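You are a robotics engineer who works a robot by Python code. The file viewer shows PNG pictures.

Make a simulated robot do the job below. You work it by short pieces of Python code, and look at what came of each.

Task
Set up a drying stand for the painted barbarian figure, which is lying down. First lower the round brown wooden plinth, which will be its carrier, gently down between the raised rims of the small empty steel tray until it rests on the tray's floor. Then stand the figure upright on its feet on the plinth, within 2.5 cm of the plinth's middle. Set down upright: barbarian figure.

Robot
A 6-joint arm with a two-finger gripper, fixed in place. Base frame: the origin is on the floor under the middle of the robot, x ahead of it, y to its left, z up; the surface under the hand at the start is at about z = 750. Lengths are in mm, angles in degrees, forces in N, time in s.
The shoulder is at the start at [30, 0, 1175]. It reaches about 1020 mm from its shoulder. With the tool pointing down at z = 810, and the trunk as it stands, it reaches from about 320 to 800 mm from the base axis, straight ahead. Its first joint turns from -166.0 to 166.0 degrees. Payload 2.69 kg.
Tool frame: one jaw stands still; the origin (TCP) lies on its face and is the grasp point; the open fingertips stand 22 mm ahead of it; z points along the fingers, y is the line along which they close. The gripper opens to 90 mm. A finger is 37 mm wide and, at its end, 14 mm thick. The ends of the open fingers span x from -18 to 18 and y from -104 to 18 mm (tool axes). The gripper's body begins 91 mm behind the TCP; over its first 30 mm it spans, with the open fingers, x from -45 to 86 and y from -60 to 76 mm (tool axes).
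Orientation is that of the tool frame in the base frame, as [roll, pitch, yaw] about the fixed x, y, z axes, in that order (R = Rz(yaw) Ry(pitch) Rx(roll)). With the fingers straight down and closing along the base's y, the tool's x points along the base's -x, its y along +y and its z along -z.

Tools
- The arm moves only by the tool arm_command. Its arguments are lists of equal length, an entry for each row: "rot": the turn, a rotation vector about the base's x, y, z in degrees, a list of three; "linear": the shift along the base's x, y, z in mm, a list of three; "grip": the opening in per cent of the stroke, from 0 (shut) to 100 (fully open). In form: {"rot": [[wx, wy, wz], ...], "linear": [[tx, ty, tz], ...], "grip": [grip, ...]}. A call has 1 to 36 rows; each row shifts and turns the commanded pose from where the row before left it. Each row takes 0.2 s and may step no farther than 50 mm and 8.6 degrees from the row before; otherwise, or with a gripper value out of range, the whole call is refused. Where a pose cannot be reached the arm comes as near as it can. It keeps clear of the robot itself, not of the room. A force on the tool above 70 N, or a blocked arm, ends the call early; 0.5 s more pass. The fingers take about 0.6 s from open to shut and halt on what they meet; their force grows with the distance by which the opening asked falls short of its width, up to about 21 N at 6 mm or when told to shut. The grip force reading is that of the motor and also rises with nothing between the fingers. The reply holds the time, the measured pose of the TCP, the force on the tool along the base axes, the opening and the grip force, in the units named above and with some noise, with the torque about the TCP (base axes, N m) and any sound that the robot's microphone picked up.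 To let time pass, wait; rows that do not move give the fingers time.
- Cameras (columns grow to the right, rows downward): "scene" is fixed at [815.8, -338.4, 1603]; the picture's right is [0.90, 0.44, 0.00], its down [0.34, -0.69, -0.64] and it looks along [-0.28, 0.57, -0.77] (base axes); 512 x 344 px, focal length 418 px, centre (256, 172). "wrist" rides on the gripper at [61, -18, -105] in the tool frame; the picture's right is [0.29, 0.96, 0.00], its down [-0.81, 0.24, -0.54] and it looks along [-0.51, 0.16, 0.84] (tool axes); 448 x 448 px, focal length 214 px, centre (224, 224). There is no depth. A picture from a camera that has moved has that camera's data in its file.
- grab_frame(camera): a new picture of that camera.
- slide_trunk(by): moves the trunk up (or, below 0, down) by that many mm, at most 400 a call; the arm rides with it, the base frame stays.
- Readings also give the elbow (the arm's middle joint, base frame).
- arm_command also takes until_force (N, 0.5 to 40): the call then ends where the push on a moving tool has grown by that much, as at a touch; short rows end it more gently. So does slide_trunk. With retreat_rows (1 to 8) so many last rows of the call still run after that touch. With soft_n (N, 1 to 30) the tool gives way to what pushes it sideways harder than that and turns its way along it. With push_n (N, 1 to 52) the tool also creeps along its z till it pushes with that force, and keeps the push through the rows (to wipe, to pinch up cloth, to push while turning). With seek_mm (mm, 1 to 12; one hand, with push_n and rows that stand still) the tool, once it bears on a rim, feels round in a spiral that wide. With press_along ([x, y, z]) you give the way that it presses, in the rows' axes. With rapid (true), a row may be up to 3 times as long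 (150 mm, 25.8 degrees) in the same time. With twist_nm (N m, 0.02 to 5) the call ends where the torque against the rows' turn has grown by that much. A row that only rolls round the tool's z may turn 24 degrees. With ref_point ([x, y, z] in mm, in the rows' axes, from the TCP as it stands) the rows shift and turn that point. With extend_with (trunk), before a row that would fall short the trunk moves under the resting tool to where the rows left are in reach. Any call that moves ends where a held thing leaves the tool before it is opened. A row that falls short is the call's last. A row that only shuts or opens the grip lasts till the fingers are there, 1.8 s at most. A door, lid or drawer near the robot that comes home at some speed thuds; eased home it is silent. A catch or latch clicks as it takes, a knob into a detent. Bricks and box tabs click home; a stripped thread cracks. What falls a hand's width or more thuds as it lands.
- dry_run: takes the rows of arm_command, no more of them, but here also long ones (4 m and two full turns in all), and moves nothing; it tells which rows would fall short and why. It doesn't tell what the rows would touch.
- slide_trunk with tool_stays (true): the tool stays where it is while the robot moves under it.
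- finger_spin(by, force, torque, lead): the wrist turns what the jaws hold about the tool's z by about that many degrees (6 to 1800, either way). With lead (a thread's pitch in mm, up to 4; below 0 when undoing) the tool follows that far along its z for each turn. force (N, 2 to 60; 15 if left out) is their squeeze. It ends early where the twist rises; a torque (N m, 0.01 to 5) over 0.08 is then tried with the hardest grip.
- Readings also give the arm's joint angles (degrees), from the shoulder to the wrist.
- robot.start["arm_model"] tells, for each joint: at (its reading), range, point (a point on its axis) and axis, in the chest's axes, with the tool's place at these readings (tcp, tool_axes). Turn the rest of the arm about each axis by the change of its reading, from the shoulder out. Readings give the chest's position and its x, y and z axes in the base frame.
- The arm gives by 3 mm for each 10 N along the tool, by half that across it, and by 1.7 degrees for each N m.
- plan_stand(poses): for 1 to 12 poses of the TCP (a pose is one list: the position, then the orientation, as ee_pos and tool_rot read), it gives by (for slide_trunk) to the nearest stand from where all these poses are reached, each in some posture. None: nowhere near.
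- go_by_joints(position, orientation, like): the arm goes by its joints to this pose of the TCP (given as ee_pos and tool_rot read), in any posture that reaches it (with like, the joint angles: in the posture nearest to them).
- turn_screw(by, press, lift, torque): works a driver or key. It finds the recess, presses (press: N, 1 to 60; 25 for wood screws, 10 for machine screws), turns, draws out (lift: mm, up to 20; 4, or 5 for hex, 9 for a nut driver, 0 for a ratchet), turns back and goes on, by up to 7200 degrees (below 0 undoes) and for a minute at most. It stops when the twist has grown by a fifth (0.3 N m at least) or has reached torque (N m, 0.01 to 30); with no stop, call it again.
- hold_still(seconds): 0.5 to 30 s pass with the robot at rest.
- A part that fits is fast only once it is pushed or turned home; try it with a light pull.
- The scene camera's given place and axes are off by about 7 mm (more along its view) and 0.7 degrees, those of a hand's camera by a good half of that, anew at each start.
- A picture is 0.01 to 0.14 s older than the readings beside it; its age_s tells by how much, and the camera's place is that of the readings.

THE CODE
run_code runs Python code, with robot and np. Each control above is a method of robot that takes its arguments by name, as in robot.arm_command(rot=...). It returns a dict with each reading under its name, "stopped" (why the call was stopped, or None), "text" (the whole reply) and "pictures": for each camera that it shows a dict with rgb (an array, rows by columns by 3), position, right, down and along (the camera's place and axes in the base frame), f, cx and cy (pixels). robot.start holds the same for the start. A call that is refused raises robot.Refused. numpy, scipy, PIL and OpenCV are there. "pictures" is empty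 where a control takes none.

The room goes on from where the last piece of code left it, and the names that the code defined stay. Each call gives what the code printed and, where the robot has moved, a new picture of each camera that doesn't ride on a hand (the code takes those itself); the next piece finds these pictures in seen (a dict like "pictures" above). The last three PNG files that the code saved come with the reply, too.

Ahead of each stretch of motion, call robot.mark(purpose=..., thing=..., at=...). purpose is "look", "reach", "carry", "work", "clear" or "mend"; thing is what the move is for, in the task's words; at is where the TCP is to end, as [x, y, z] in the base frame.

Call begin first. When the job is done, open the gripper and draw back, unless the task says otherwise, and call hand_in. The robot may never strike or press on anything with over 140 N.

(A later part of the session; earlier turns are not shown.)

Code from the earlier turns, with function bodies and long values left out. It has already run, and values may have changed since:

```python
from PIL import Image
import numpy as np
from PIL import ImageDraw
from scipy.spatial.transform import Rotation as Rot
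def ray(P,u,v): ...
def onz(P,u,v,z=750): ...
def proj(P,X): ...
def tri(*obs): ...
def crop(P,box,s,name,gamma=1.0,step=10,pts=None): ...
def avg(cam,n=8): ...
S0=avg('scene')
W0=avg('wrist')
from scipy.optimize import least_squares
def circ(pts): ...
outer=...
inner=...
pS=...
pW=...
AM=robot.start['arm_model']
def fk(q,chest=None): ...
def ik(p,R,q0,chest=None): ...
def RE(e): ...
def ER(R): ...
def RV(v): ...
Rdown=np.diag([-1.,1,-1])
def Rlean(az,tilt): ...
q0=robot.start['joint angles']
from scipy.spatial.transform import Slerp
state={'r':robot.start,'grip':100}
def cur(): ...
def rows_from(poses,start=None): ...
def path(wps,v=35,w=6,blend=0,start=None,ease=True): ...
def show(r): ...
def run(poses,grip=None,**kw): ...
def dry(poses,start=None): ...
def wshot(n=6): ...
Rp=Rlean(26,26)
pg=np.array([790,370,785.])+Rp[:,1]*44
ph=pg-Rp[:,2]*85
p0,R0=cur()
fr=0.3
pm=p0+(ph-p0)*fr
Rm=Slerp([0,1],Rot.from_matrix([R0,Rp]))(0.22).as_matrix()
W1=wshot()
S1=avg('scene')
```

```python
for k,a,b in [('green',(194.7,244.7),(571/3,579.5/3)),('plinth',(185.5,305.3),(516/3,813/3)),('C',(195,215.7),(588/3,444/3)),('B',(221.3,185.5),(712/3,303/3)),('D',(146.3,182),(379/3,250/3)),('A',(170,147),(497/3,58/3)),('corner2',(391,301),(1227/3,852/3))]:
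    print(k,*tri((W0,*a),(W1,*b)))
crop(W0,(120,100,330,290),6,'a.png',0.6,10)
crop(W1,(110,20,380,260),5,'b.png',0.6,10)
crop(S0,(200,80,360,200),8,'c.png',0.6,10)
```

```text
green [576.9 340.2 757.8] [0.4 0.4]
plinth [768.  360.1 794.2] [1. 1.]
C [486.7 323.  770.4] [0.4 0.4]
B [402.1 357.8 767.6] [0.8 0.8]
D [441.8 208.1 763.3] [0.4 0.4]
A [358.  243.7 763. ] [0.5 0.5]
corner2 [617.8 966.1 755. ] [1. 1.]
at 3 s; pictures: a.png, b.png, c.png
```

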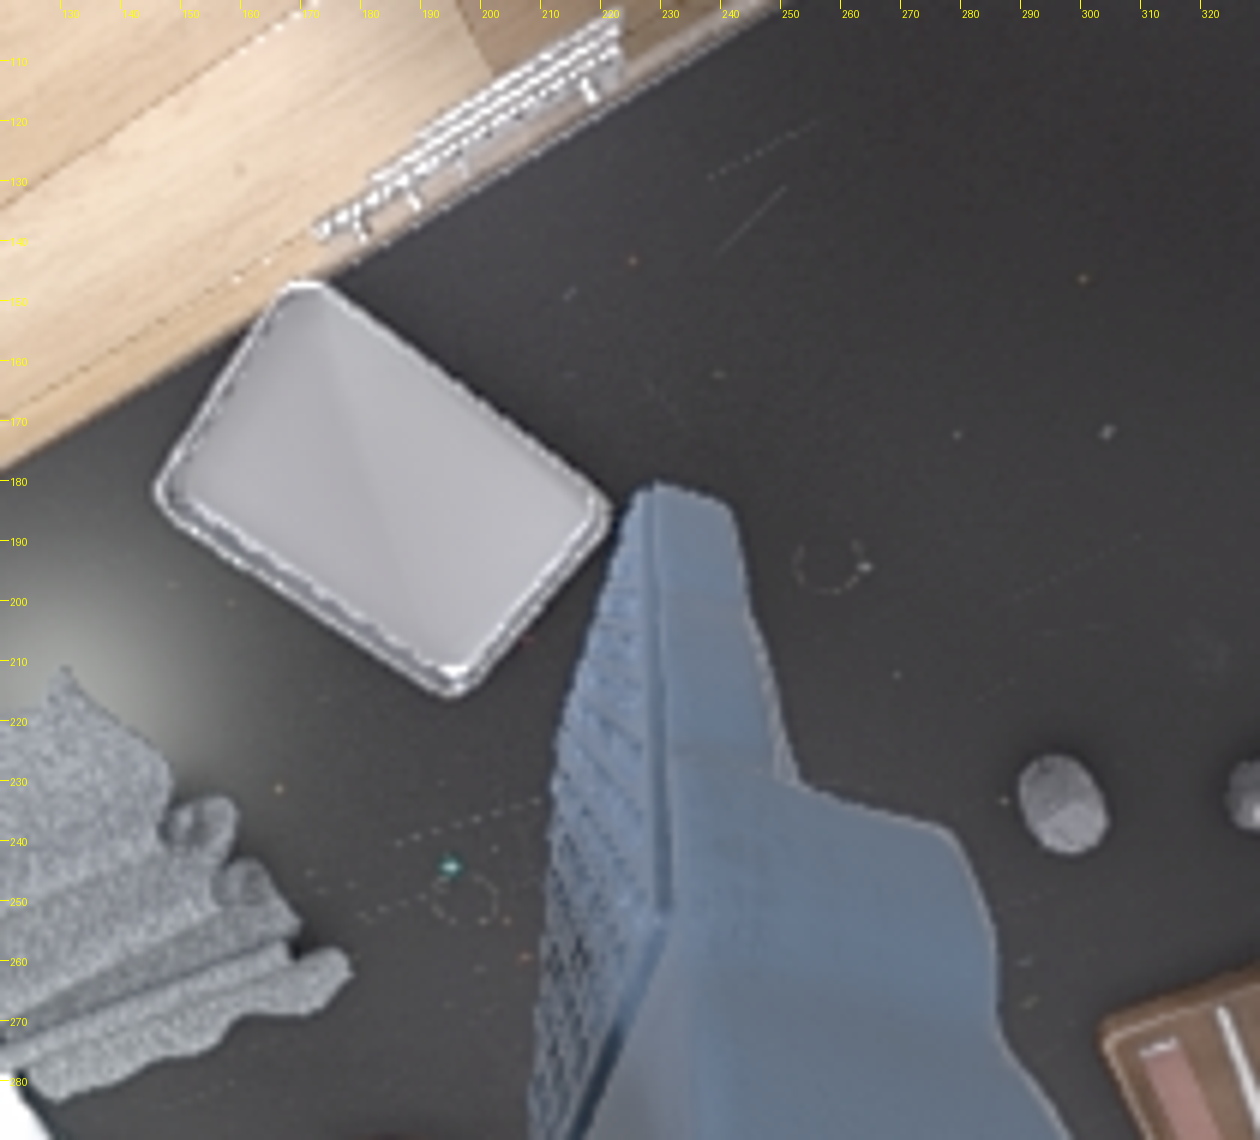

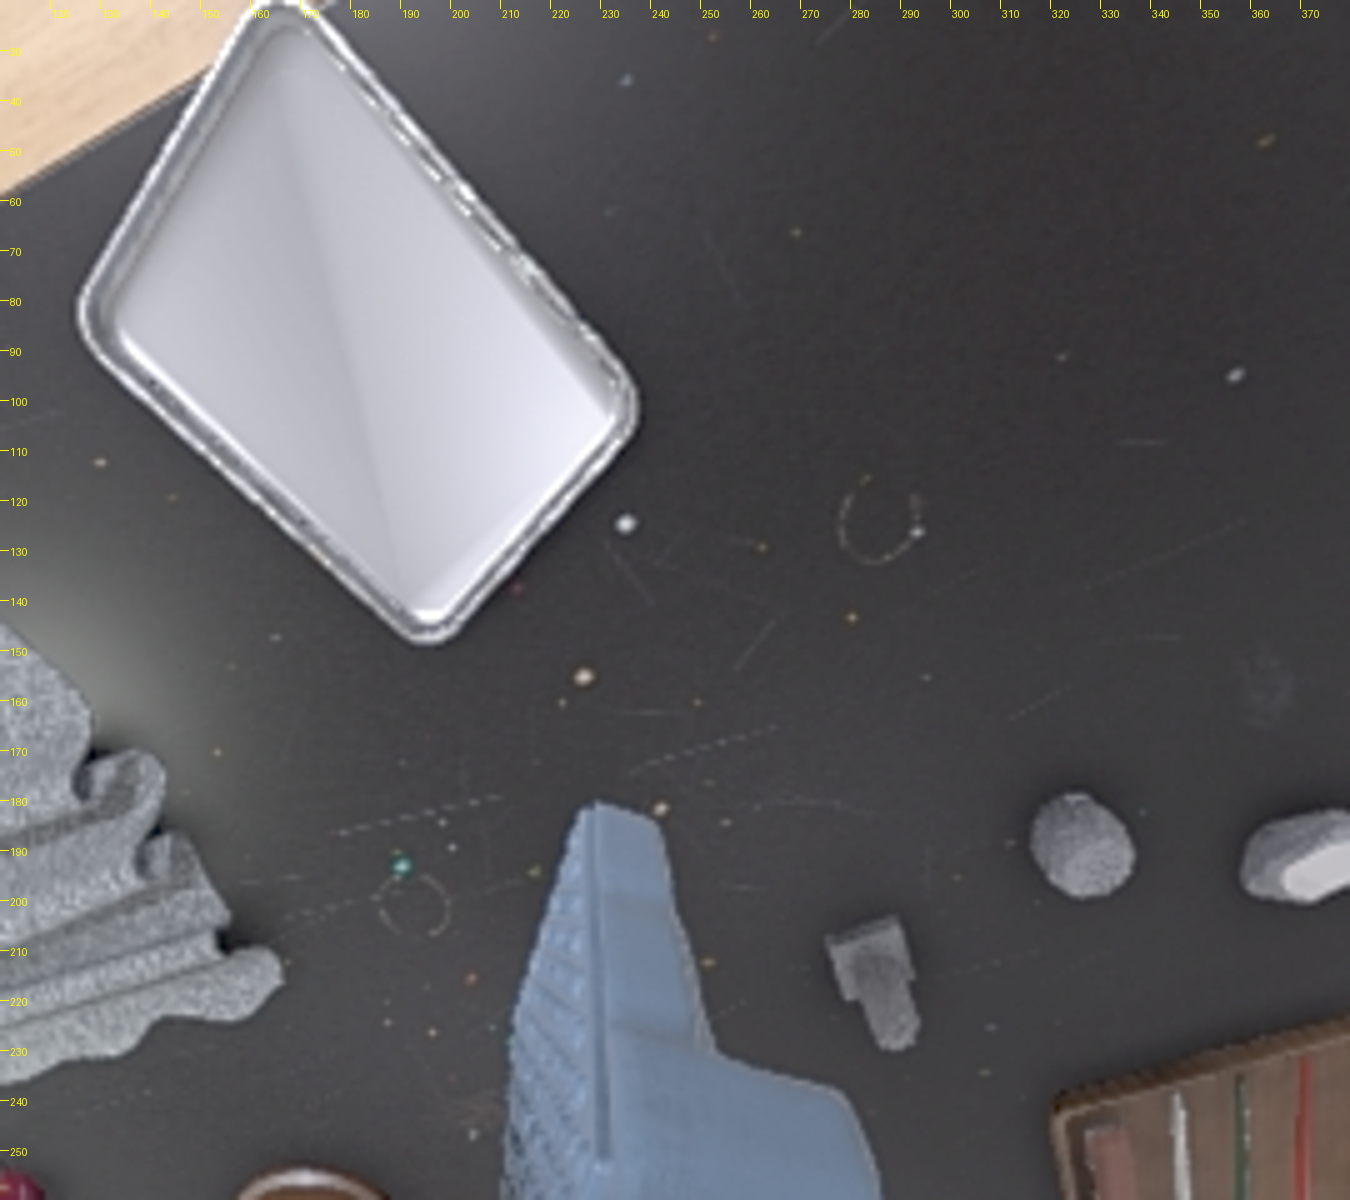

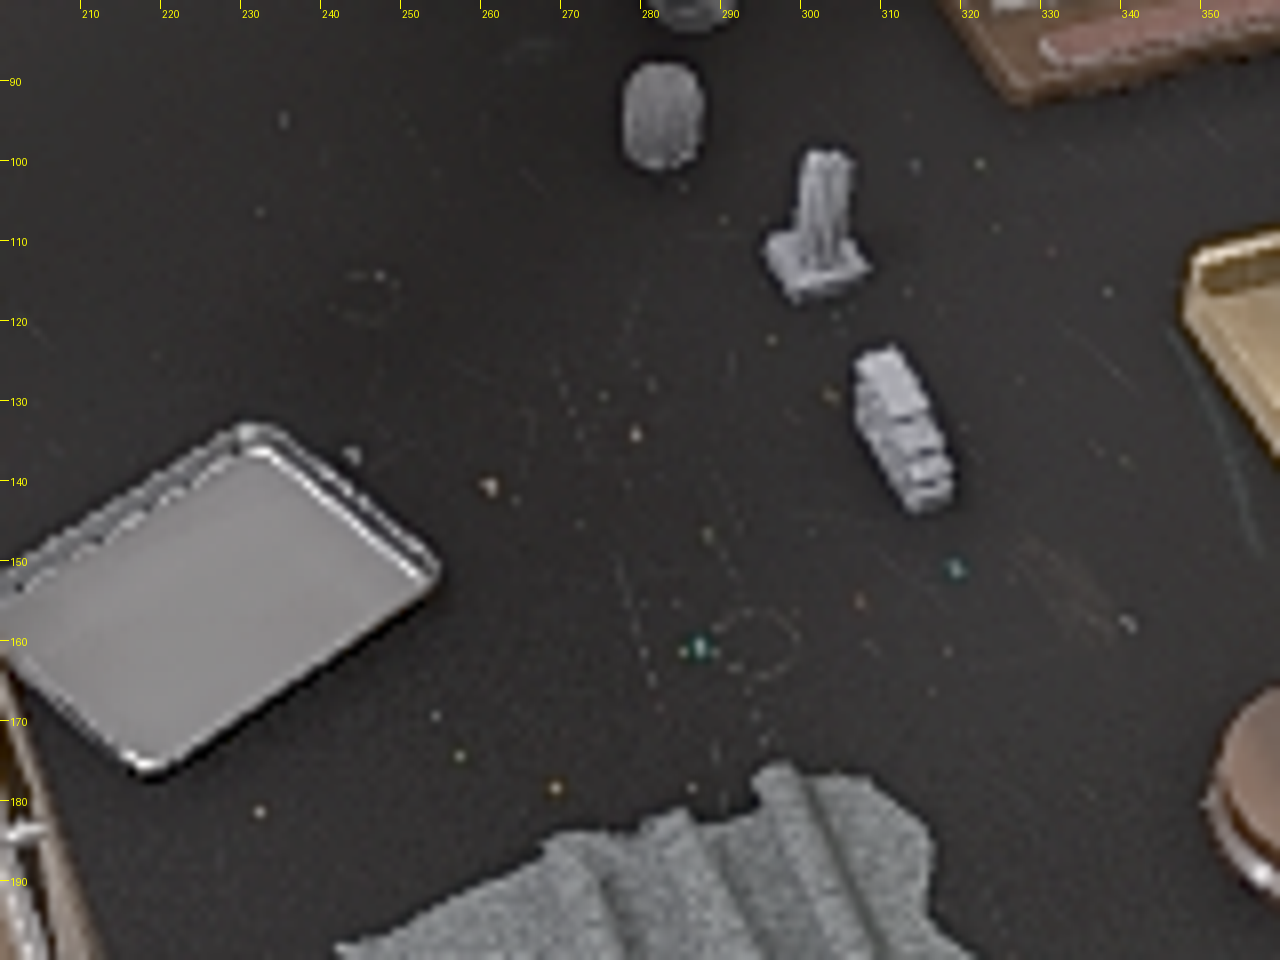

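```python
pg=np.array([784,365,786.])+Rp[:,1]*44
ph=pg-Rp[:,2]*75
run(path([(ph,Rp)]))
W2=wshot();S2=avg('scene')
crop(W2,(0,0,448,448),3,'a.png',0.7,20)
crop(S2,(270,60,420,220),7,'b.png',0.8,10)
```

```text
t: 5.7
ee_pos: [734.2, 388.3, 854.3]
tool_rot: [180.0, 26.0, -154.3]
wrist_force: [0.3, 0.2, 0.4]
ft_torque: [0.02, 0.03, -0.02]
gripper_width: 89.8
grip_force: 0.0
joint angles: [-29.4, 67.8, 0.0, 64.1, -4.4, 22.1, 7.4]
elbow: [370.3, 191.5, 1290.3]
joints allow a turn about the tool's z of: [160.0, -180.0]
trunk travel left (down, up): [-243.0, 297.0]
chest position: [4.3, 1.9, 1173.7]
chest axes: [[1.0, 0.0, -0.0038], [0.0, 1.0, -0.0019], [0.0038, 0.0019, 1.0]]
at 6 s; pictures: scene, a.png, b.png
```

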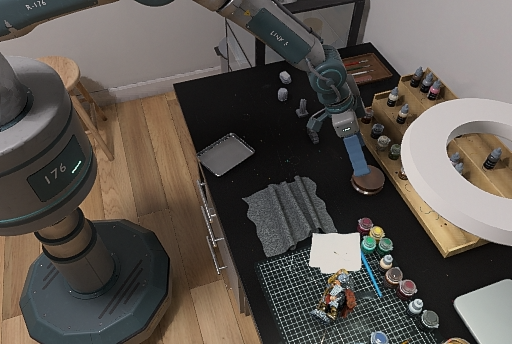

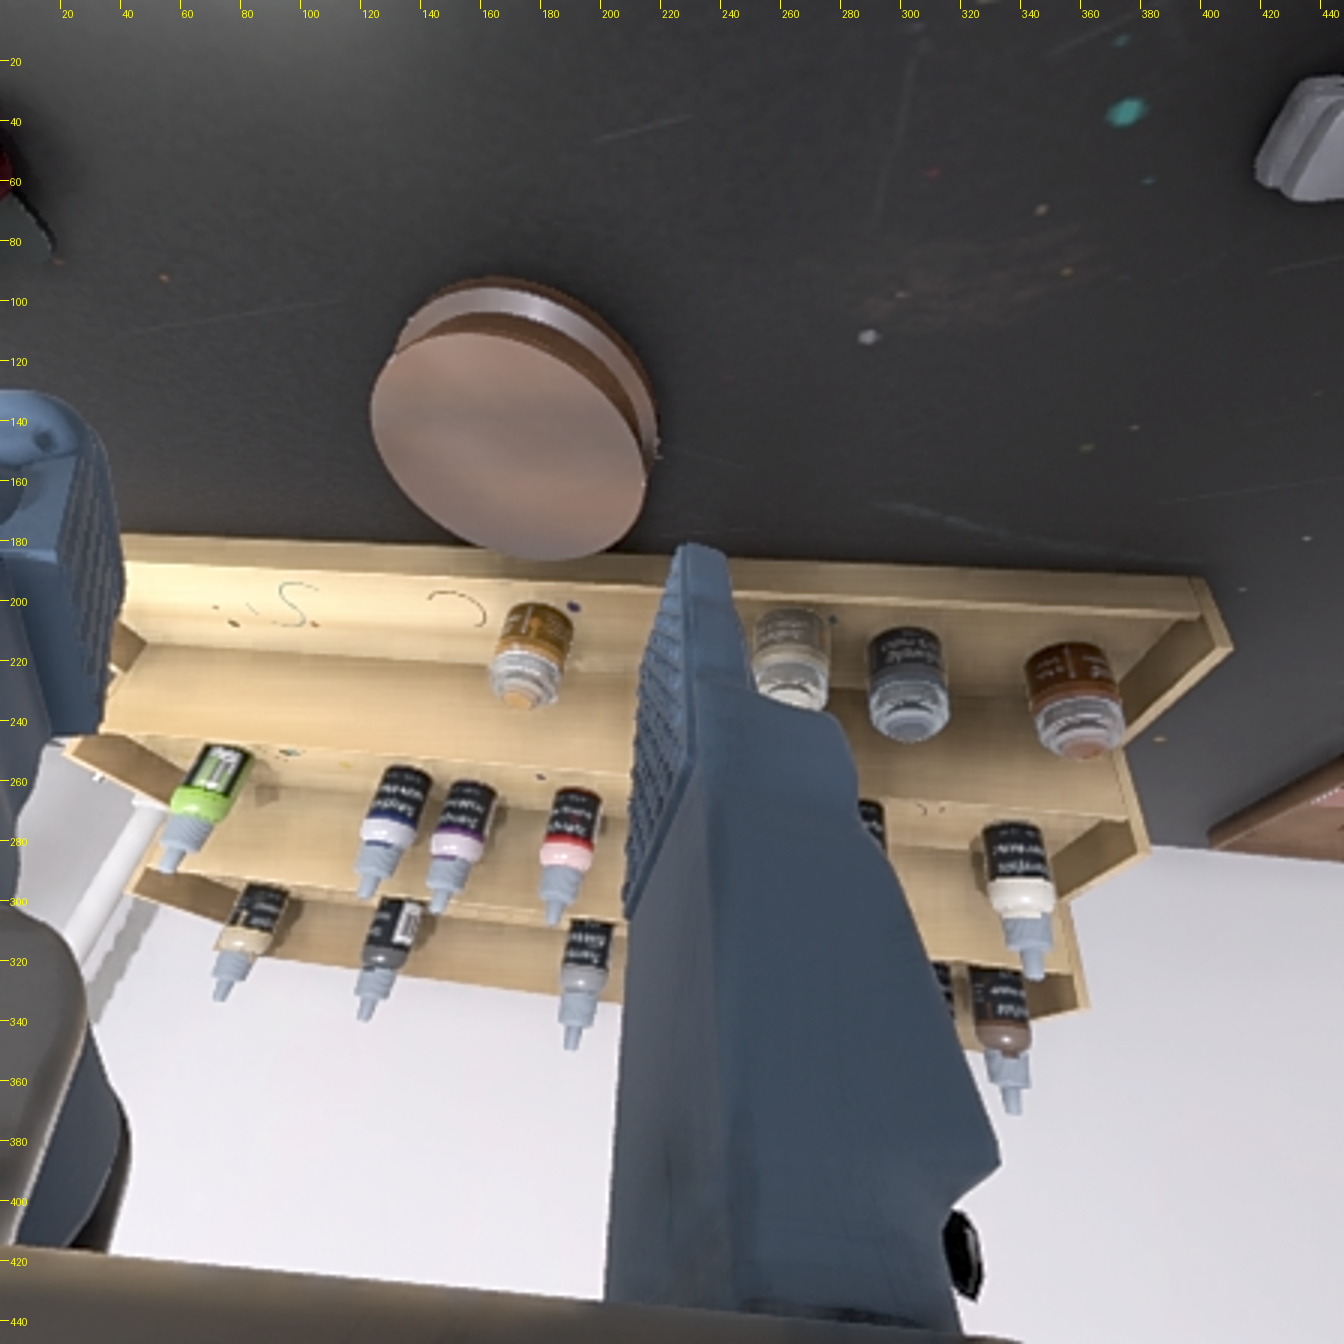

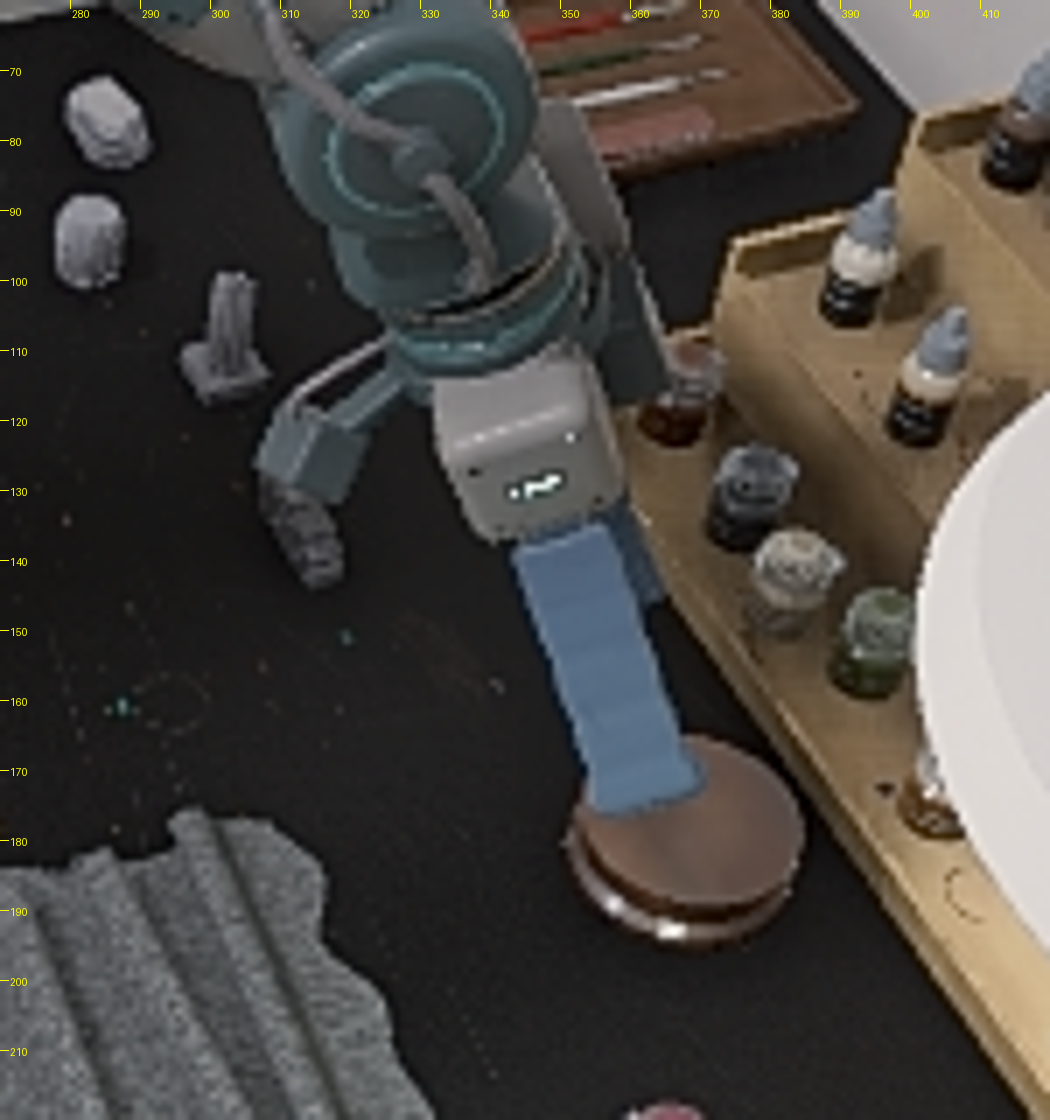

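```python
w0=lambda x,y:('W0',120+x/6,100+y/6);w1=lambda x,y:('W1',110+x/5,20+y/5);s_=lambda x,y:('S',200+x/8,80+y/8);w2=lambda x,y:('W2',x/3,y/3)
TP=[[w0(451,866),w1(402,866),s_(700,647)],[w0(279,788),w1(217,751),s_(556,788)],[w0(866,566),w1(917,532),s_(380,275)],[w0(1107,432),w1(1235,375),s_(284,119)],
[w0(957,434),w1(1062,357),s_(260,211)],[w0(1083,279),w1(1265,140)],[w0(632,260),w1(713,36)],[w0(570,293),w1(627,79)],[w1(626,523),s_(353,455)],[w1(584,677),s_(490,486)],
[w1(661,808),s_(636,433)],[w1(100,462),s_(260,811),w0(172,584)],[w0(524,958),w1(471,978),s_(860,601)],[w1(473,1134),s_(1129,623),w2(868,337)],[s_(956,569),w2(1125,111)],
[w1(708,962),s_(831,396)],[w1(432,1031),s_(948,651)],[('S',173.3,84.3),('W0',344.5,44)],[('S',370.5,42.3),('W0',391,301),('W1',409,284)],[('S',347.6,119.5),w2(1203,577)],[s_(1108,291),w2(1307,538)]]
FP=[[('S',396.4,172.6),w2(573,607),('W0',200,316.4)],[('W0',160,376.3),('W1',409/3,1049/3),w2(168,870)],[('W0',40+779/6,330+453/6),('W1',439/3,1143/3),w2(219,999)],
[('W0',40+908/6,330+409/6),('W1',516/3,1125/3),w2(364,1019),('S',340+797/5,40+542/5)],[w2(1035,977),('S',340+281/5,40+239/5)],[w2(1014,1112),('S',340+403/5,40+135/5)]]
VIEWS={'S':S0,'W0':W0,'W1':W1,'W2':W2}
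def adj(P,dt,dr,fs=0):
    Q=dict(P);R=RV(dr);Q['position']=np.array(P['position'])+dt
    for k in ['right','down','along']:Q[k]=R@np.array(P[k])
    Q['f']=P['f']*(1+fs);return Q
def wcal(P,x,e=np.zeros(6)): return adj(P,P['R']@x[6:9]+e[:3],P['R']@x[9:12]+e[3:],x[14]/100)
def scal(P,x): return adj(P,x[0:3],x[3:6],x[13]/100)
def totool(P):
    Q=dict(P);Q['position']=P['R'].T@(P['position']-P['tcp'])
    for k in ['right','down','along']:Q[k]=P['R'].T@P[k]
    return Q
def BA(fsig=0.01,finger=True,verbose=True):
    wn=[k for k in VIEWS if k!='S'];n0=15+6*len(wn)
    def cams(x):
        C={'S':scal(VIEWS['S'],x)}
        for i,k in enumerate(wn):C[k]=wcal(VIEWS[k],x,x[15+6*i:21+6*i])
        return C
    X0=[onz(VIEWS[o[0][0]],*o[0][1:])[:2] for o in TP]+[tri(*[(VIEWS[a],u,v) for a,u,v in o])[0] for o in FP]
    x0=np.r_[np.zeros(n0),np.concatenate(X0)];x0[12]=750
    def f(x,det=False):
        C=cams(x);res=[];j=n0
        for i,o in enumerate(TP+FP):
            if i<len(TP):X=np.r_[x[j:j+2],x[12]];j+=2
            else:X=x[j:j+3];j+=3
            rr=[proj(C[a],X)-[u,v] for a,u,v in o];res+=rr
            if det:print(i,X,np.round(np.linalg.norm(rr,axis=1),1))
        res=np.concatenate(res)/0.4;res=np.sign(res)*np.sqrt(8*(np.sqrt(1+res**2/4)-1))
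        ex=[]
        if finger:
            T=totool(wcal(W2,x))
            for u,v,xx in [(229.3,200,18),(230,245,18),(211,240,-18),(210,270,-18)]:
                o,d=ray(T,u,v);ex.append((o+d*(xx-o[0])/d[0])[1]/1.5)
            if det:print('finger',np.array(ex)*1.5)
        return np.r_[res,ex,x[0:3]/6,x[3:6]/.5,x[6:9]/3,x[9:12]/.3,(x[12]-750)/4,x[13:15]/fsig,(x[15:n0].reshape(-1,6)/[.5,.5,.5,.06,.06,.06]).ravel()]
    s=least_squares(f,x0,x_scale='jac');f(s.x,verbose)
    sd=np.sqrt(np.diag(np.linalg.inv(s.jac.T@s.jac)))
    print('cost',s.cost,np.round(s.x[:15],2).tolist(),np.round(sd[:15],2).tolist());return s.x,cams(s.x)
p2=[(x/3,y/3) for x,y in [(371,410),(380,372),(400,350),(435,336),(475,332),(530,343),(580,372),(620,415),(640,455),(645,490),(635,525),(605,550),(550,560),(490,549),(440,521),(400,482),(378,445)]]
for fs,fg in [(0.01,False),(1.5,True),(0.01,True)]:
    xc,C=BA(fs,fg,verbose=(fs<1 and fg))
    for z in [770,775,780,785]:
        print(z,circ([onz(C['S'],*p,z) for p in pS]),circ([onz(C['W0'],*p,z) for p in pW])[:2],circ([onz(C['W2'],*p,z) for p in p2]))
```

```text
cost 15.077220511176096 [5.82, -7.2, -7.72, -0.39, -0.05, -0.28, -0.72, 0.87, 0.88, -0.1, 0.34, 0.08, 752.11, 0.0, 0.0] [3.63, 4.08, 3.43, 0.16, 0.16, 0.16, 2.2, 2.31, 2.2, 0.14, 0.14, 0.14, 2.58, 0.01, 0.01]
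770 (array([786.6, 369.5]), np.float64(39.78178952339332), np.float64(0.34412350035866845)) (array([795.7, 364.2]), np.float64(40.42443461632925)) (array([791.7, 364.3]), np.float64(40.869586905011964), np.float64(0.46401457451142153))
775 (array([786.8, 365.2]), np.float64(39.54076942161828), np.float64(0.3420386097070226)) (array([789. , 363.6]), np.float64(39.933342583374525)) (array([787. , 363.2]), np.float64(39.509094351557486), np.float64(0.4485681650633001))
780 (array([787. , 360.9]), np.float64(39.299749319839385), np.float64(0.3399537190554096)) (array([782.2, 363.1]), np.float64(39.44225055041968)) (array([782.3, 362.1]), np.float64(38.148601798120765), np.float64(0.4331217556151638))
785 (array([787.2, 356.5]), np.float64(39.058729218054886), np.float64(0.3378688284037812)) (array([775.5, 362.5]), np.float64(38.95115851745948)) (array([777.5, 361. ]), np.float64(36.788109244673514), np.float64(0.4176753461670166))
cost 14.498009169280285 [6.32, -5.85, -7.35, -0.46, -0.07, -0.29, 0.12, 0.01, 0.53, -0.12, 0.16, 0.09, 752.31, 0.2, 0.8] [3.9, 4.79, 4.46, 0.18, 0.16, 0.16, 2.23, 0.9, 2.15, 0.14, 0.2, 0.14, 2.57, 0.56, 0.65]
770 (array([787.1, 369.4]), np.float64(39.66317944438494), np.float64(0.353496017108491)) (array([796.1, 364.1]), np.float64(40.26335918000476)) (array([792.1, 364.1]), np.float64(40.8319117833987), np.float64(0.4896447218472186))
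775 (array([787.3, 365. ]), np.float64(39.422985155718806), np.float64(0.35135529804442844)) (array([789.3, 363.5]), np.float64(39.774712414934754)) (array([787.4, 362.9]), np.float64(39.471750329551455), np.float64(0.473334050912503))
780 (array([787.5, 360.7]), np.float64(39.18279086704842), np.float64(0.3492145789803948)) (array([782.6, 362.9]), np.float64(39.28606564985804)) (array([782.6, 361.8]), np.float64(38.11158887571977), np.float64(0.4570233799777838))
785 (array([787.7, 356.4]), np.float64(38.94259657837595), np.float64(0.3470738599163484)) (array([775.8, 362.3]), np.float64(38.79741888478672)) (array([777.9, 360.6]), np.float64(36.75142742185786), np.float64(0.44071270904305715))
0 [576.8 341.4 752.2] [0.2 0.2 0.1]
1 [558.  266.4 752.2] [0.1 0.1 0.2]
2 [399.6 455.8 752.2] [0.5 0.3 0.1]
3 [328.6 516.3 752.2] [0.  0.1 0.3]
4 [344.1 467.2 752.2] [0.1 0.1 0.2]
5 [284.9 484.8 752.2] [0.2 0.1]
6 [321.8 343.6 752.2] [0.1 0.1]
7 [337.3 327.2 752.2] [0.1 0.1]
8 [432.6 370.  752.2] [0.  0.1]
9 [482.5 377.  752.2] [0.1 0.2]
10 [517.  422.5 752.2] [0.  0.1]
11 [478.3 215.5 752.2] [0.1 0.4 0.2]
12 [616.9 383.5 752.2] [0.1 0.2 0.1]
13 [700.6 413.9 752.2] [0.3 0.2 0.1]
14 [640.5 411.2 752.2] [0.1 0. ]
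15 [571.8 469.8 752.2] [0.1 0.1]
16 [650.6 376.7 752.2] [0.2 0.3]
17 [127.3 477.8 752.2] [0.5 0.1]
18 [618.4 968.9 752.2] [0.5 0.6 0.7]
19 [670.2 563.4 752.2] [0.1 0. ]
20 [643.1 563.1 752.2] [0.3 0.1]
21 [846.1 419.5 761.8] [0.1 0.  0.1]
22 [1027.1  342.6  866.8] [0.3 0.2 0. ]
23 [1105.8  395.9  911.4] [0.3 0.3 0. ]
24 [1028.9  450.   911.6] [0.4 0.2 0.1 0.1]
25 [769.2 613.2 867.8] [0.1 0.2]
26 [809.8 666.5 911.9] [0.1 0.1]
finger [ 0.3 -0.4 -0.2  0.5]
cost 15.243362745229287 [6.08, -7.88, -7.33, -0.4, -0.06, -0.27, -0.8, 0.25, 0.74, -0.1, 0.32, 0.07, 752.21, -0.0, 0.0] [3.48, 3.38, 3.17, 0.16, 0.16, 0.16, 2.08, 0.86, 2.15, 0.14, 0.14, 0.14, 2.54, 0.01, 0.01]
770 (array([786.9, 369.1]), np.float64(39.79754911721092), np.float64(0.3448064673492071)) (array([796.2, 363.7]), np.float64(40.45408151288894)) (array([792.1, 363.8]), np.float64(40.92051793267128), np.float64(0.46366323269747073))
775 (array([787.1, 364.8]), np.float64(39.55654686347508), np.float64(0.3427184207840274)) (array([789.5, 363.1]), np.float64(39.96279420704144)) (array([787.4, 362.7]), np.float64(39.559694052157816), np.float64(0.44824397528217497))
780 (array([787.3, 360.4]), np.float64(39.315544609719), np.float64(0.3406303742188335)) (array([782.7, 362.5]), np.float64(39.47150690120471)) (array([782.7, 361.6]), np.float64(38.19887017164416), np.float64(0.43282471786689586))
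785 (array([787.5, 356.1]), np.float64(39.07454235598812), np.float64(0.33854232765362846)) (array([776. , 361.9]), np.float64(38.98021959534612)) (array([778. , 360.5]), np.float64(36.838046291118836), np.float64(0.4174054604515793))
at 6 s; pictures: none, as the robot has not moved
```

```python
th=np.linspace(0,2*np.pi,60)
def ring(c,r,z): return np.c_[c[0]+r*np.cos(th),c[1]+r*np.sin(th),np.full_like(th,z)]
pc=np.array([786.5,362.5])
crop(W2,(110,80,240,200),9,'a.png',0.7,10,pts=np.r_[proj(C['W2'],ring(pc,39.3,776)),proj(C['W2'],ring(pc,39.3,752.2))])
print('rack',onz(C['W2'],130/3,535/3,752),onz(C['W2'],1203/3,577/3,752))
tr={}
for k,a,b,c in [('C',(195,215.7),(588/3,444/3),(254.8,151.3)),('B',(221.3,185.5),(712/3,303/3),(232,133.3)),('D',(146.3,182),(379/3,250/3),(218.3,175.7)),('A',(170,147),(497/3,58/3),(196.3,155))]:
    tr[k],e=tri((C['W0'],*a),(C['W1'],*b),(C['S'],*c));print(k,tr[k],e)
print(np.mean(list(tr.values()),0))
import cv2
def ortho(P,c,half,z,s=5,g=0.8):
    xs=np.arange(-half,half,1/s);X,Y=np.meshgrid(c[0]+xs,c[1]-xs)
    uv=proj(P,np.stack([X,Y,np.full_like(X,z)],-1))-0.5
    im=cv2.remap(P['rgb'],uv[...,0].astype(np.float32),uv[...,1].astype(np.float32),cv2.INTER_CUBIC)
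    I=Image.fromarray(((im/255.)**g*255).astype(np.uint8));D=ImageDraw.Draw(I)
    for x in range(int((c[0]-half)//10+1)*10,int(c[0]+half),10):
        a=(x-c[0]+half)*s;D.line([(a,0),(a,8)],fill=(255,255,0));D.text((a+2,8),str(x),fill=(255,255,0))
    for y in range(int((c[1]-half)//10+1)*10,int(c[1]+half),10):
        a=(c[1]+half-y)*s;D.line([(0,a),(8,a)],fill=(255,255,0));D.text((10,a-4),str(y),fill=(255,255,0))
    return I
ortho(C['W1'],(420,285),100,765).save('b.png')
print(onz(C['S'],313,140,752),tri((C['S'],310,124),(C['W2'],440,62)))
```

```text
rack [967.6 267.6 752. ] [670.3 563.7 752. ]
C [487.5 323.9 764.2] [1.1 1.  0.8]
B [401.2 358.7 763.2] [0.9 0.4 0.6]
D [440.  209.4 762.5] [0.6 0.3 0.8]
A [355.5 244.8 764.7] [0.4 0.9 1. ]
[421.1 284.2 763.7]
[609.7 442.9 752. ] (array([646. , 304.3, 950.3]), array([10.8, 10.8]))
at 6 s; pictures: a.png, b.png
```

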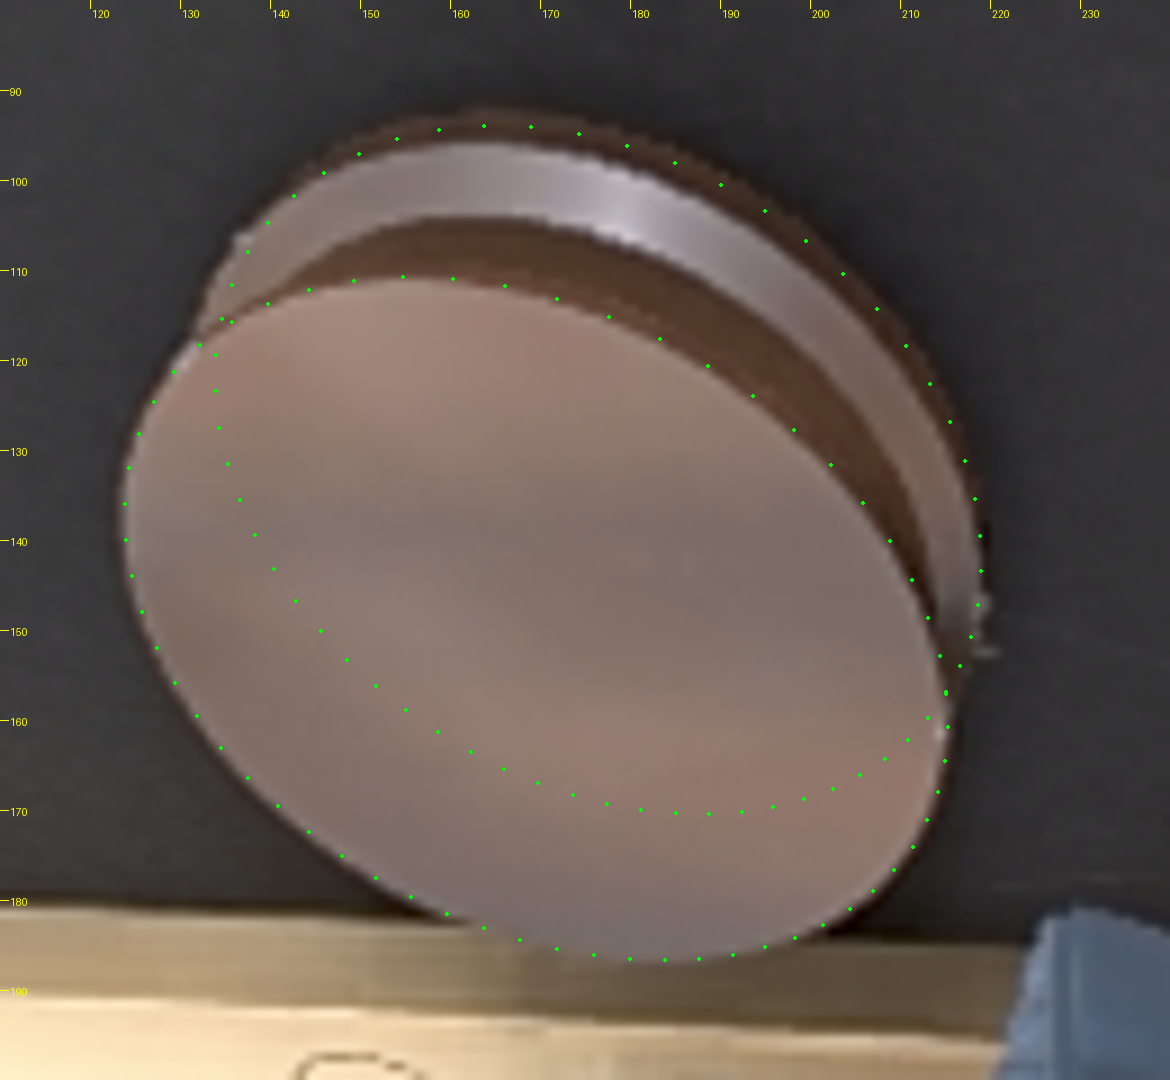

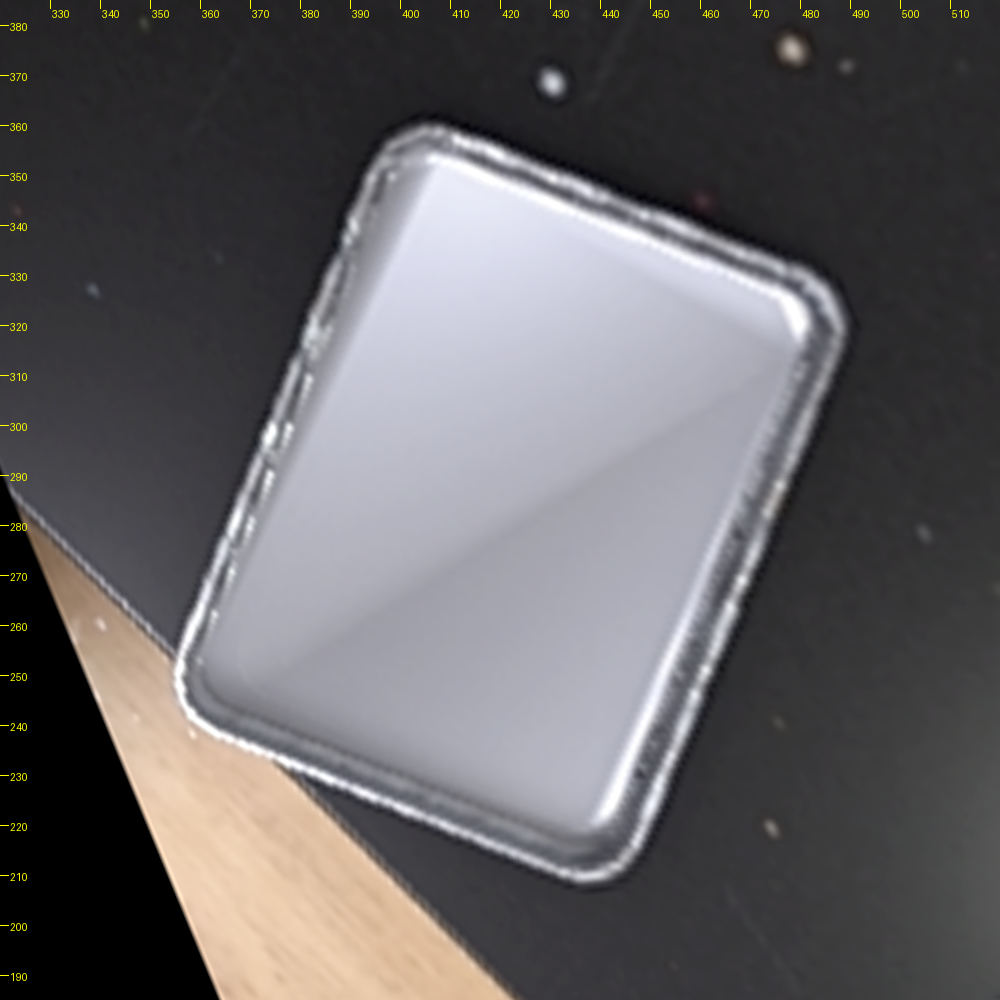

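```python
def tpts(W,pts): return np.array(pts)@W['R'].T+W['tcp']
fp=[[18,0,22],[-18,0,22],[18,-90,22],[-18,-90,22],[18,-104,22],[-18,-104,22]]
crop(S0,(125,0,215,65),12,'a.png',0.7,10,pts=proj(C['S'],tpts(W0,fp)))
crop(S1,(180,0,270,105),10,'b.png',0.7,10,pts=proj(C['S'],tpts(W1,fp)))
crop(W2,(0,110,110,320),6,'c.png',0.7,10,pts=proj(C['W2'],tpts(W2,fp)))
```

```text
at 6 s; pictures: a.png, b.png, c.png
```

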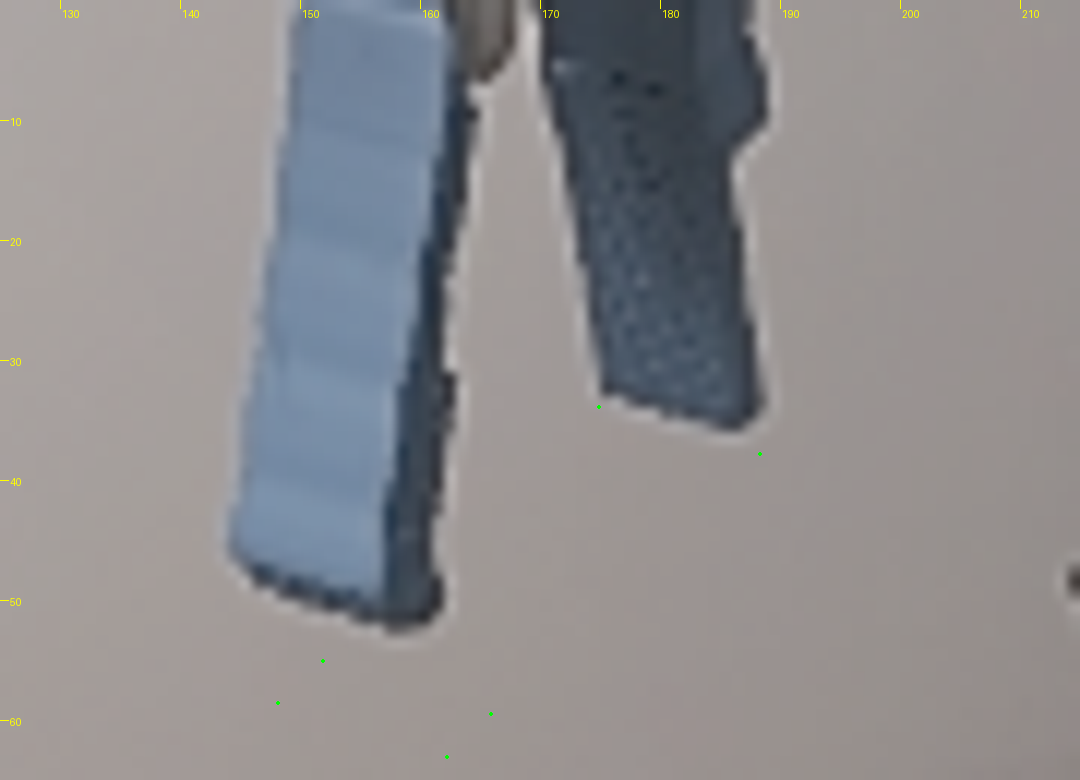

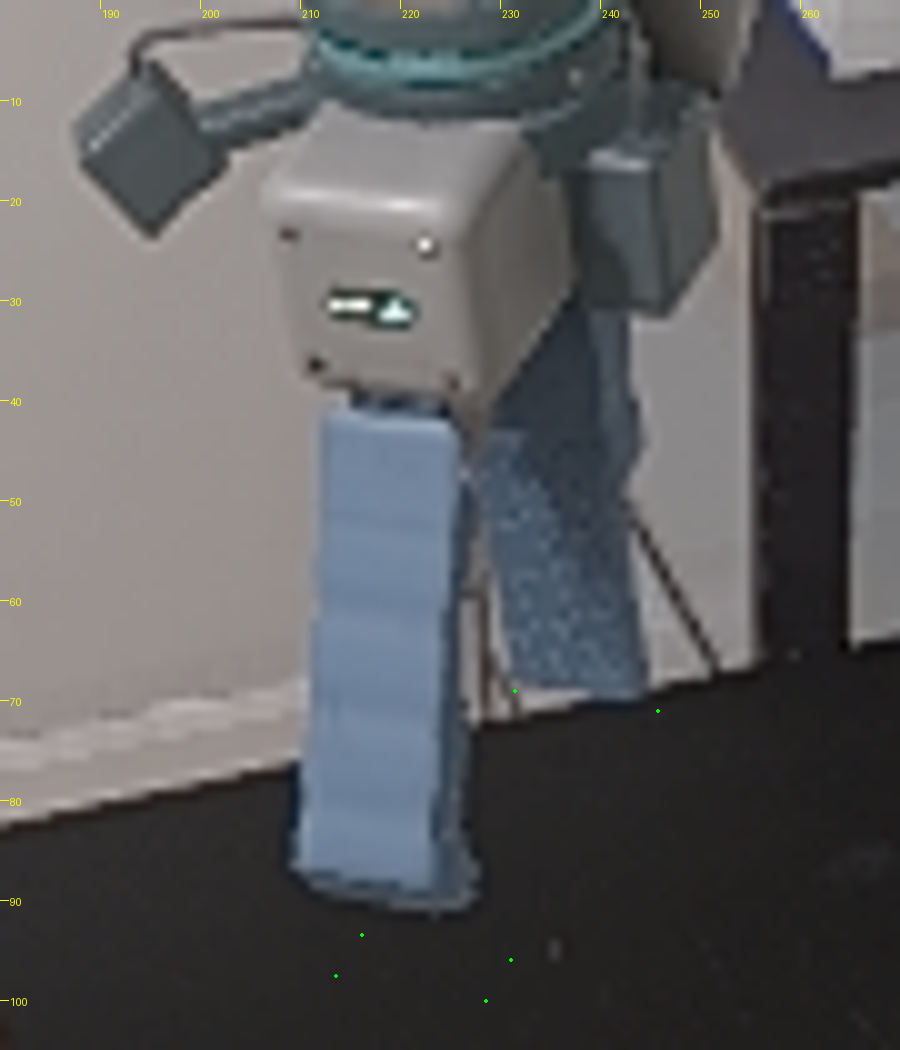

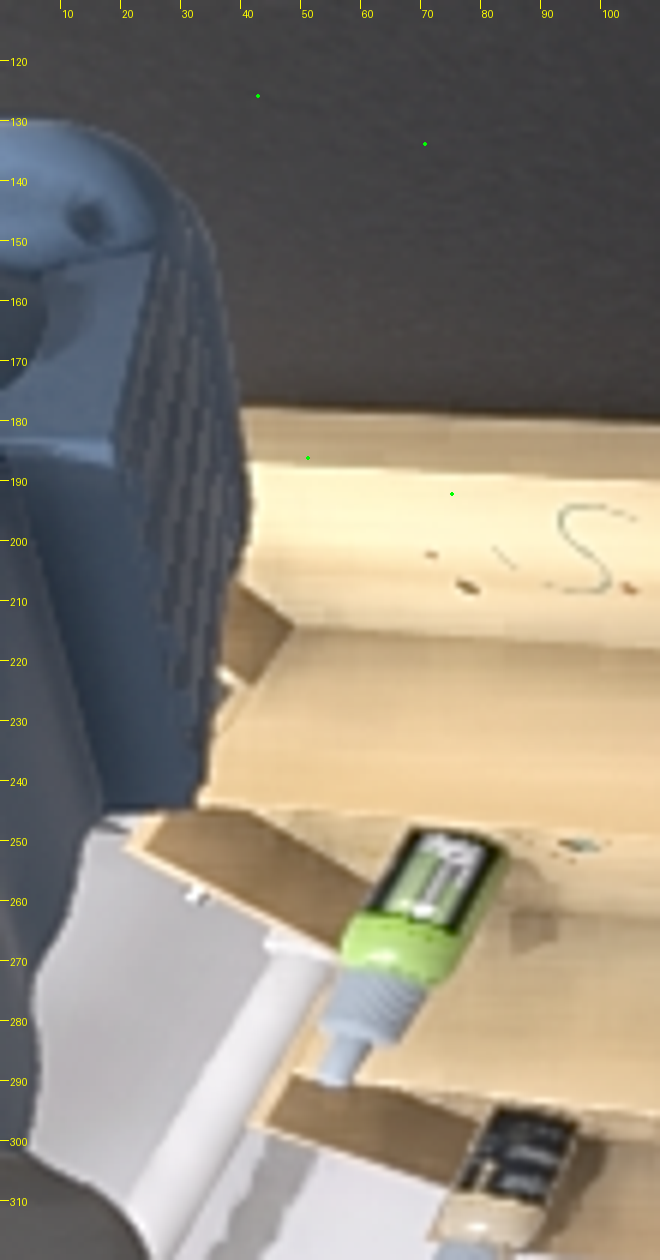

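```python
T=totool(wcal(W2,xc));print(T['position'])
def onx(P,u,v,x):
    o,d=ray(P,u,v);return o+d*(x-o[0])/d[0]
for w in [13,15,17,18.5]:
    print(w,onx(T,18.3,186,w),onx(T,32.5,244,-w),'|',onx(T,0,185,w),onx(T,17,245,-w))
    print('  near',[onx(T,*p,w)[1:].round(1).tolist() for p in [(22,168),(26,151),(26,146),(22,139),(15,133),(8,130.3),(0,130)]])
    print('  far',[onx(T,*p,-w)[1:].round(1).tolist() for p in [(36,222),(39,207),(41.5,198),(42,192)]])
print('fixed',[onx(T,*p,18)[1:].round(1).tolist() for p in [(229,180.5),(241,183),(230,252)]])
for W,S,pts in [(W0,S0,[(144,46),(156.5,50.5),(161,51),(158,52.5)]),(W1,S1,[(209,87),(223,88.5),(227.5,90),(224,91)]),(W2,S2,[(354.5,176),(369,173.5),(370.5,171)])]:
    Q=dict(C['S']);Q['R']=W['R'];Q['tcp']=W['tcp'];Q=totool(Q)
    print([onx(Q,*p,17 if i==0 else -17).round(1).tolist() for i,p in enumerate(pts)])
```

```text
[  61.7  -15.9 -103.4]
13 [ 13.  -77.4 -31.5] [-13.  -76.3 -32.4] | [ 13.  -81.6 -33.6] [-13.  -80.5 -34.6]
  near [[-85.7, -18.4], [-95.7, -2.3], [-99.4, 3.0], [-106.1, 9.8], [-113.0, 14.9], [-117.0, 15.9], [-118.7, 13.5]]
  far [[-84.3, -18.6], [-90.7, -7.1], [-94.8, 1.0], [-98.3, 6.6]]
15 [ 15.  -74.9 -34.5] [-15.  -77.9 -30.5] | [ 15.  -78.9 -36.5] [-15.  -82.2 -32.7]
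  near [[-82.9, -21.9], [-92.4, -6.4], [-96.0, -1.4], [-102.4, 5.2], [-109.0, 10.0], [-112.8, 11.0], [-114.5, 8.7]]
  far [[-86.1, -16.3], [-92.7, -4.5], [-96.9, 3.8], [-100.5, 9.6]]
17 [ 17.  -72.4 -37.4] [-17.  -79.5 -28.6] | [ 17.  -76.2 -39.3] [-17.  -83.9 -30.9]
  near [[-80.0, -25.4], [-89.1, -10.6], [-92.6, -5.7], [-98.7, 0.5], [-105.0, 5.2], [-108.7, 6.1], [-110.3, 3.9]]
  far [[-87.9, -14.1], [-94.7, -2.0], [-99.1, 6.5], [-102.7, 12.5]]
18.5 [ 18.5 -70.5 -39.7] [-18.5 -80.7 -27.1] | [ 18.5 -74.2 -41.5] [-18.5 -85.2 -29.5]
  near [[-77.8, -28.0], [-86.7, -13.7], [-90.0, -9.0], [-95.9, -3.0], [-102.0, 1.5], [-105.5, 2.4], [-107.1, 0.3]]
  far [[-89.3, -12.4], [-96.2, -0.0], [-100.6, 8.6], [-104.4, 14.7]]
fixed [[0.9, 20.6], [8.7, 22.2], [-0.5, -47.5]]
[[17.0, -108.5, -12.1], [-17.0, -112.1, -13.8], [-17.0, -98.9, -4.4], [-17.0, -108.9, -7.1]]
[[17.0, -114.0, -15.2], [-17.0, -116.1, -19.1], [-17.0, -98.8, -1.3], [-17.0, -114.1, -10.9]]
[[17.0, -117.6, -24.3], [-17.0, -134.7, -41.2], [-17.0, -102.5, -7.0]]
at 6 s; pictures: none, as the robot has not moved
```

```python
HINGE=np.array([-10,-155.])
mv_prof=np.array([[-76,-32],[-85,-17],[-95,-2],[-102,2],[-106,2.5],[-113,-6],[-112,-15]])
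def movpts(dth,w=17):
    a=np.radians(dth);Rm=np.array([[np.cos(a),np.sin(a)],[-np.sin(a),np.cos(a)]])
    q=(mv_prof-HINGE)@Rm.T+HINGE
    return np.array([[x,*p] for x in (w,-w) for p in q])
fixpts=np.array([[x,y,z] for x in (18,-18) for y,z in [(0,21),(9,22)]])
Rg=Rlean(26,25)@RV([-8,0,0])
top=np.c_[pc[0]+39.3*np.cos(np.linspace(0,6.283,720)),pc[1]+39.3*np.sin(np.linspace(0,6.283,720)),np.full(720,776.)]
cf=top[np.argmax(top@Rg[:,1])]
pg=cf-Rg@np.array([0,-1.2,9.5])
print(pg,ER(Rg),'fixed low',(fixpts@Rg.T+pg)[:,2].min())
for d in [0,4,5,6,7]:
    m=movpts(d);n=np.cross([1,0,0],m[2]-m[0]);n/=-np.linalg.norm(n)
    tt=(top-pg)@Rg;g=(tt-m[0])@n;print(d,n,'gap',g.min(),tt[np.argmin(g)],'padend',m[2],'low',(m@Rg.T+pg)[:,2].min())
pv=pg-Rg[:,2]*25+Rg[:,1]*4
ps=path([(pv,Rg),(pg,Rg)],v=14,w=3,blend=1)
print(dry(ps))
```

```text
[763.8 394.9 784.7] [ 172.   25. -154.] fixed low 758.2231235743691
0 [-0.   0.8  0.5] gap 13.571231743989431 [  4.6 -78.   -3.5] padend [ 17. -95.  -2.] low 761.8790950767717
4 [-0.   0.9  0.5] gap 2.028410678111678 [  3.7 -78.2  -3.1] padend [ 17.  -84.1   3.6] low 757.6285741677384
5 [-0.   0.9  0.5] gap -0.8751213832092252 [  3.4 -78.3  -2.9] padend [ 17.  -81.3   4.8] low 756.6852736278971
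6 [-0.   0.9  0.4] gap -3.783907595804417 [  3.1 -78.4  -2.8] padend [ 17.  -78.5   6. ] low 755.7903015350348
7 [-0.   0.9  0.4] gap -6.697020244956839 [  2.8 -78.5  -2.7] padend [ 17.  -75.7   7.2] low 754.9439305063207
every row is in reach
at 6 s; pictures: scene
```

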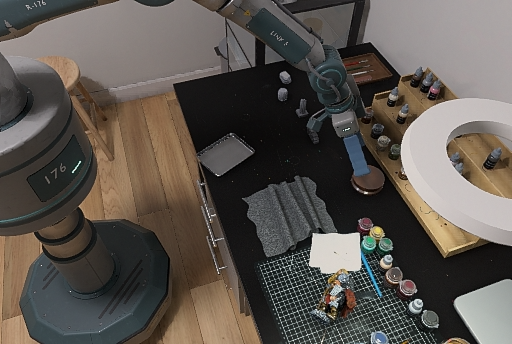

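```python
robot.mark(purpose='reach',thing='round brown wooden plinth',at=pg.tolist())
run(ps,until_force=6)
W3=wshot();S3=avg('scene');C3=wcal(W3,xc)
crop(W3,(0,60,300,330),4,'a.png',0.7,20,pts=proj(C3,ring(pc,39.3,776)))
crop(S3,(310,110,420,220),9,'b.png',0.7,10)
p,R=cur();tt=(top-p)@R;print(tt[np.argmax(tt[:,1])])
```

```text
t: 9.1
ee_pos: [758.4, 394.0, 801.9]
tool_rot: [171.9, 24.9, -153.9]
wrist_force: [-0.2, 0.5, 2.1]
ft_torque: [-0.01, 0.04, -0.01]
gripper_width: 89.8
grip_force: 0.0
joint angles: [-26.1, 78.1, 0.0, 50.2, 17.4, 27.6, -15.5]
elbow: [394.0, 177.8, 1220.3]
joints allow a turn about the tool's z of: [190.0, -150.0]
trunk travel left (down, up): [-244.0, 296.0]
chest position: [4.3, 1.7, 1173.7]
chest axes: [[1.0, 0.0, -0.0038], [0.0, 1.0, -0.0017], [0.0038, 0.0017, 1.0]]
stopped in row 7: the force on the tool changed by as much as was asked; the commanded pose now lies on the row's line, as far along as the tool got
[ 2.8 -5.3 26.8]
at 9 s; pictures: scene, a.png, b.png
```

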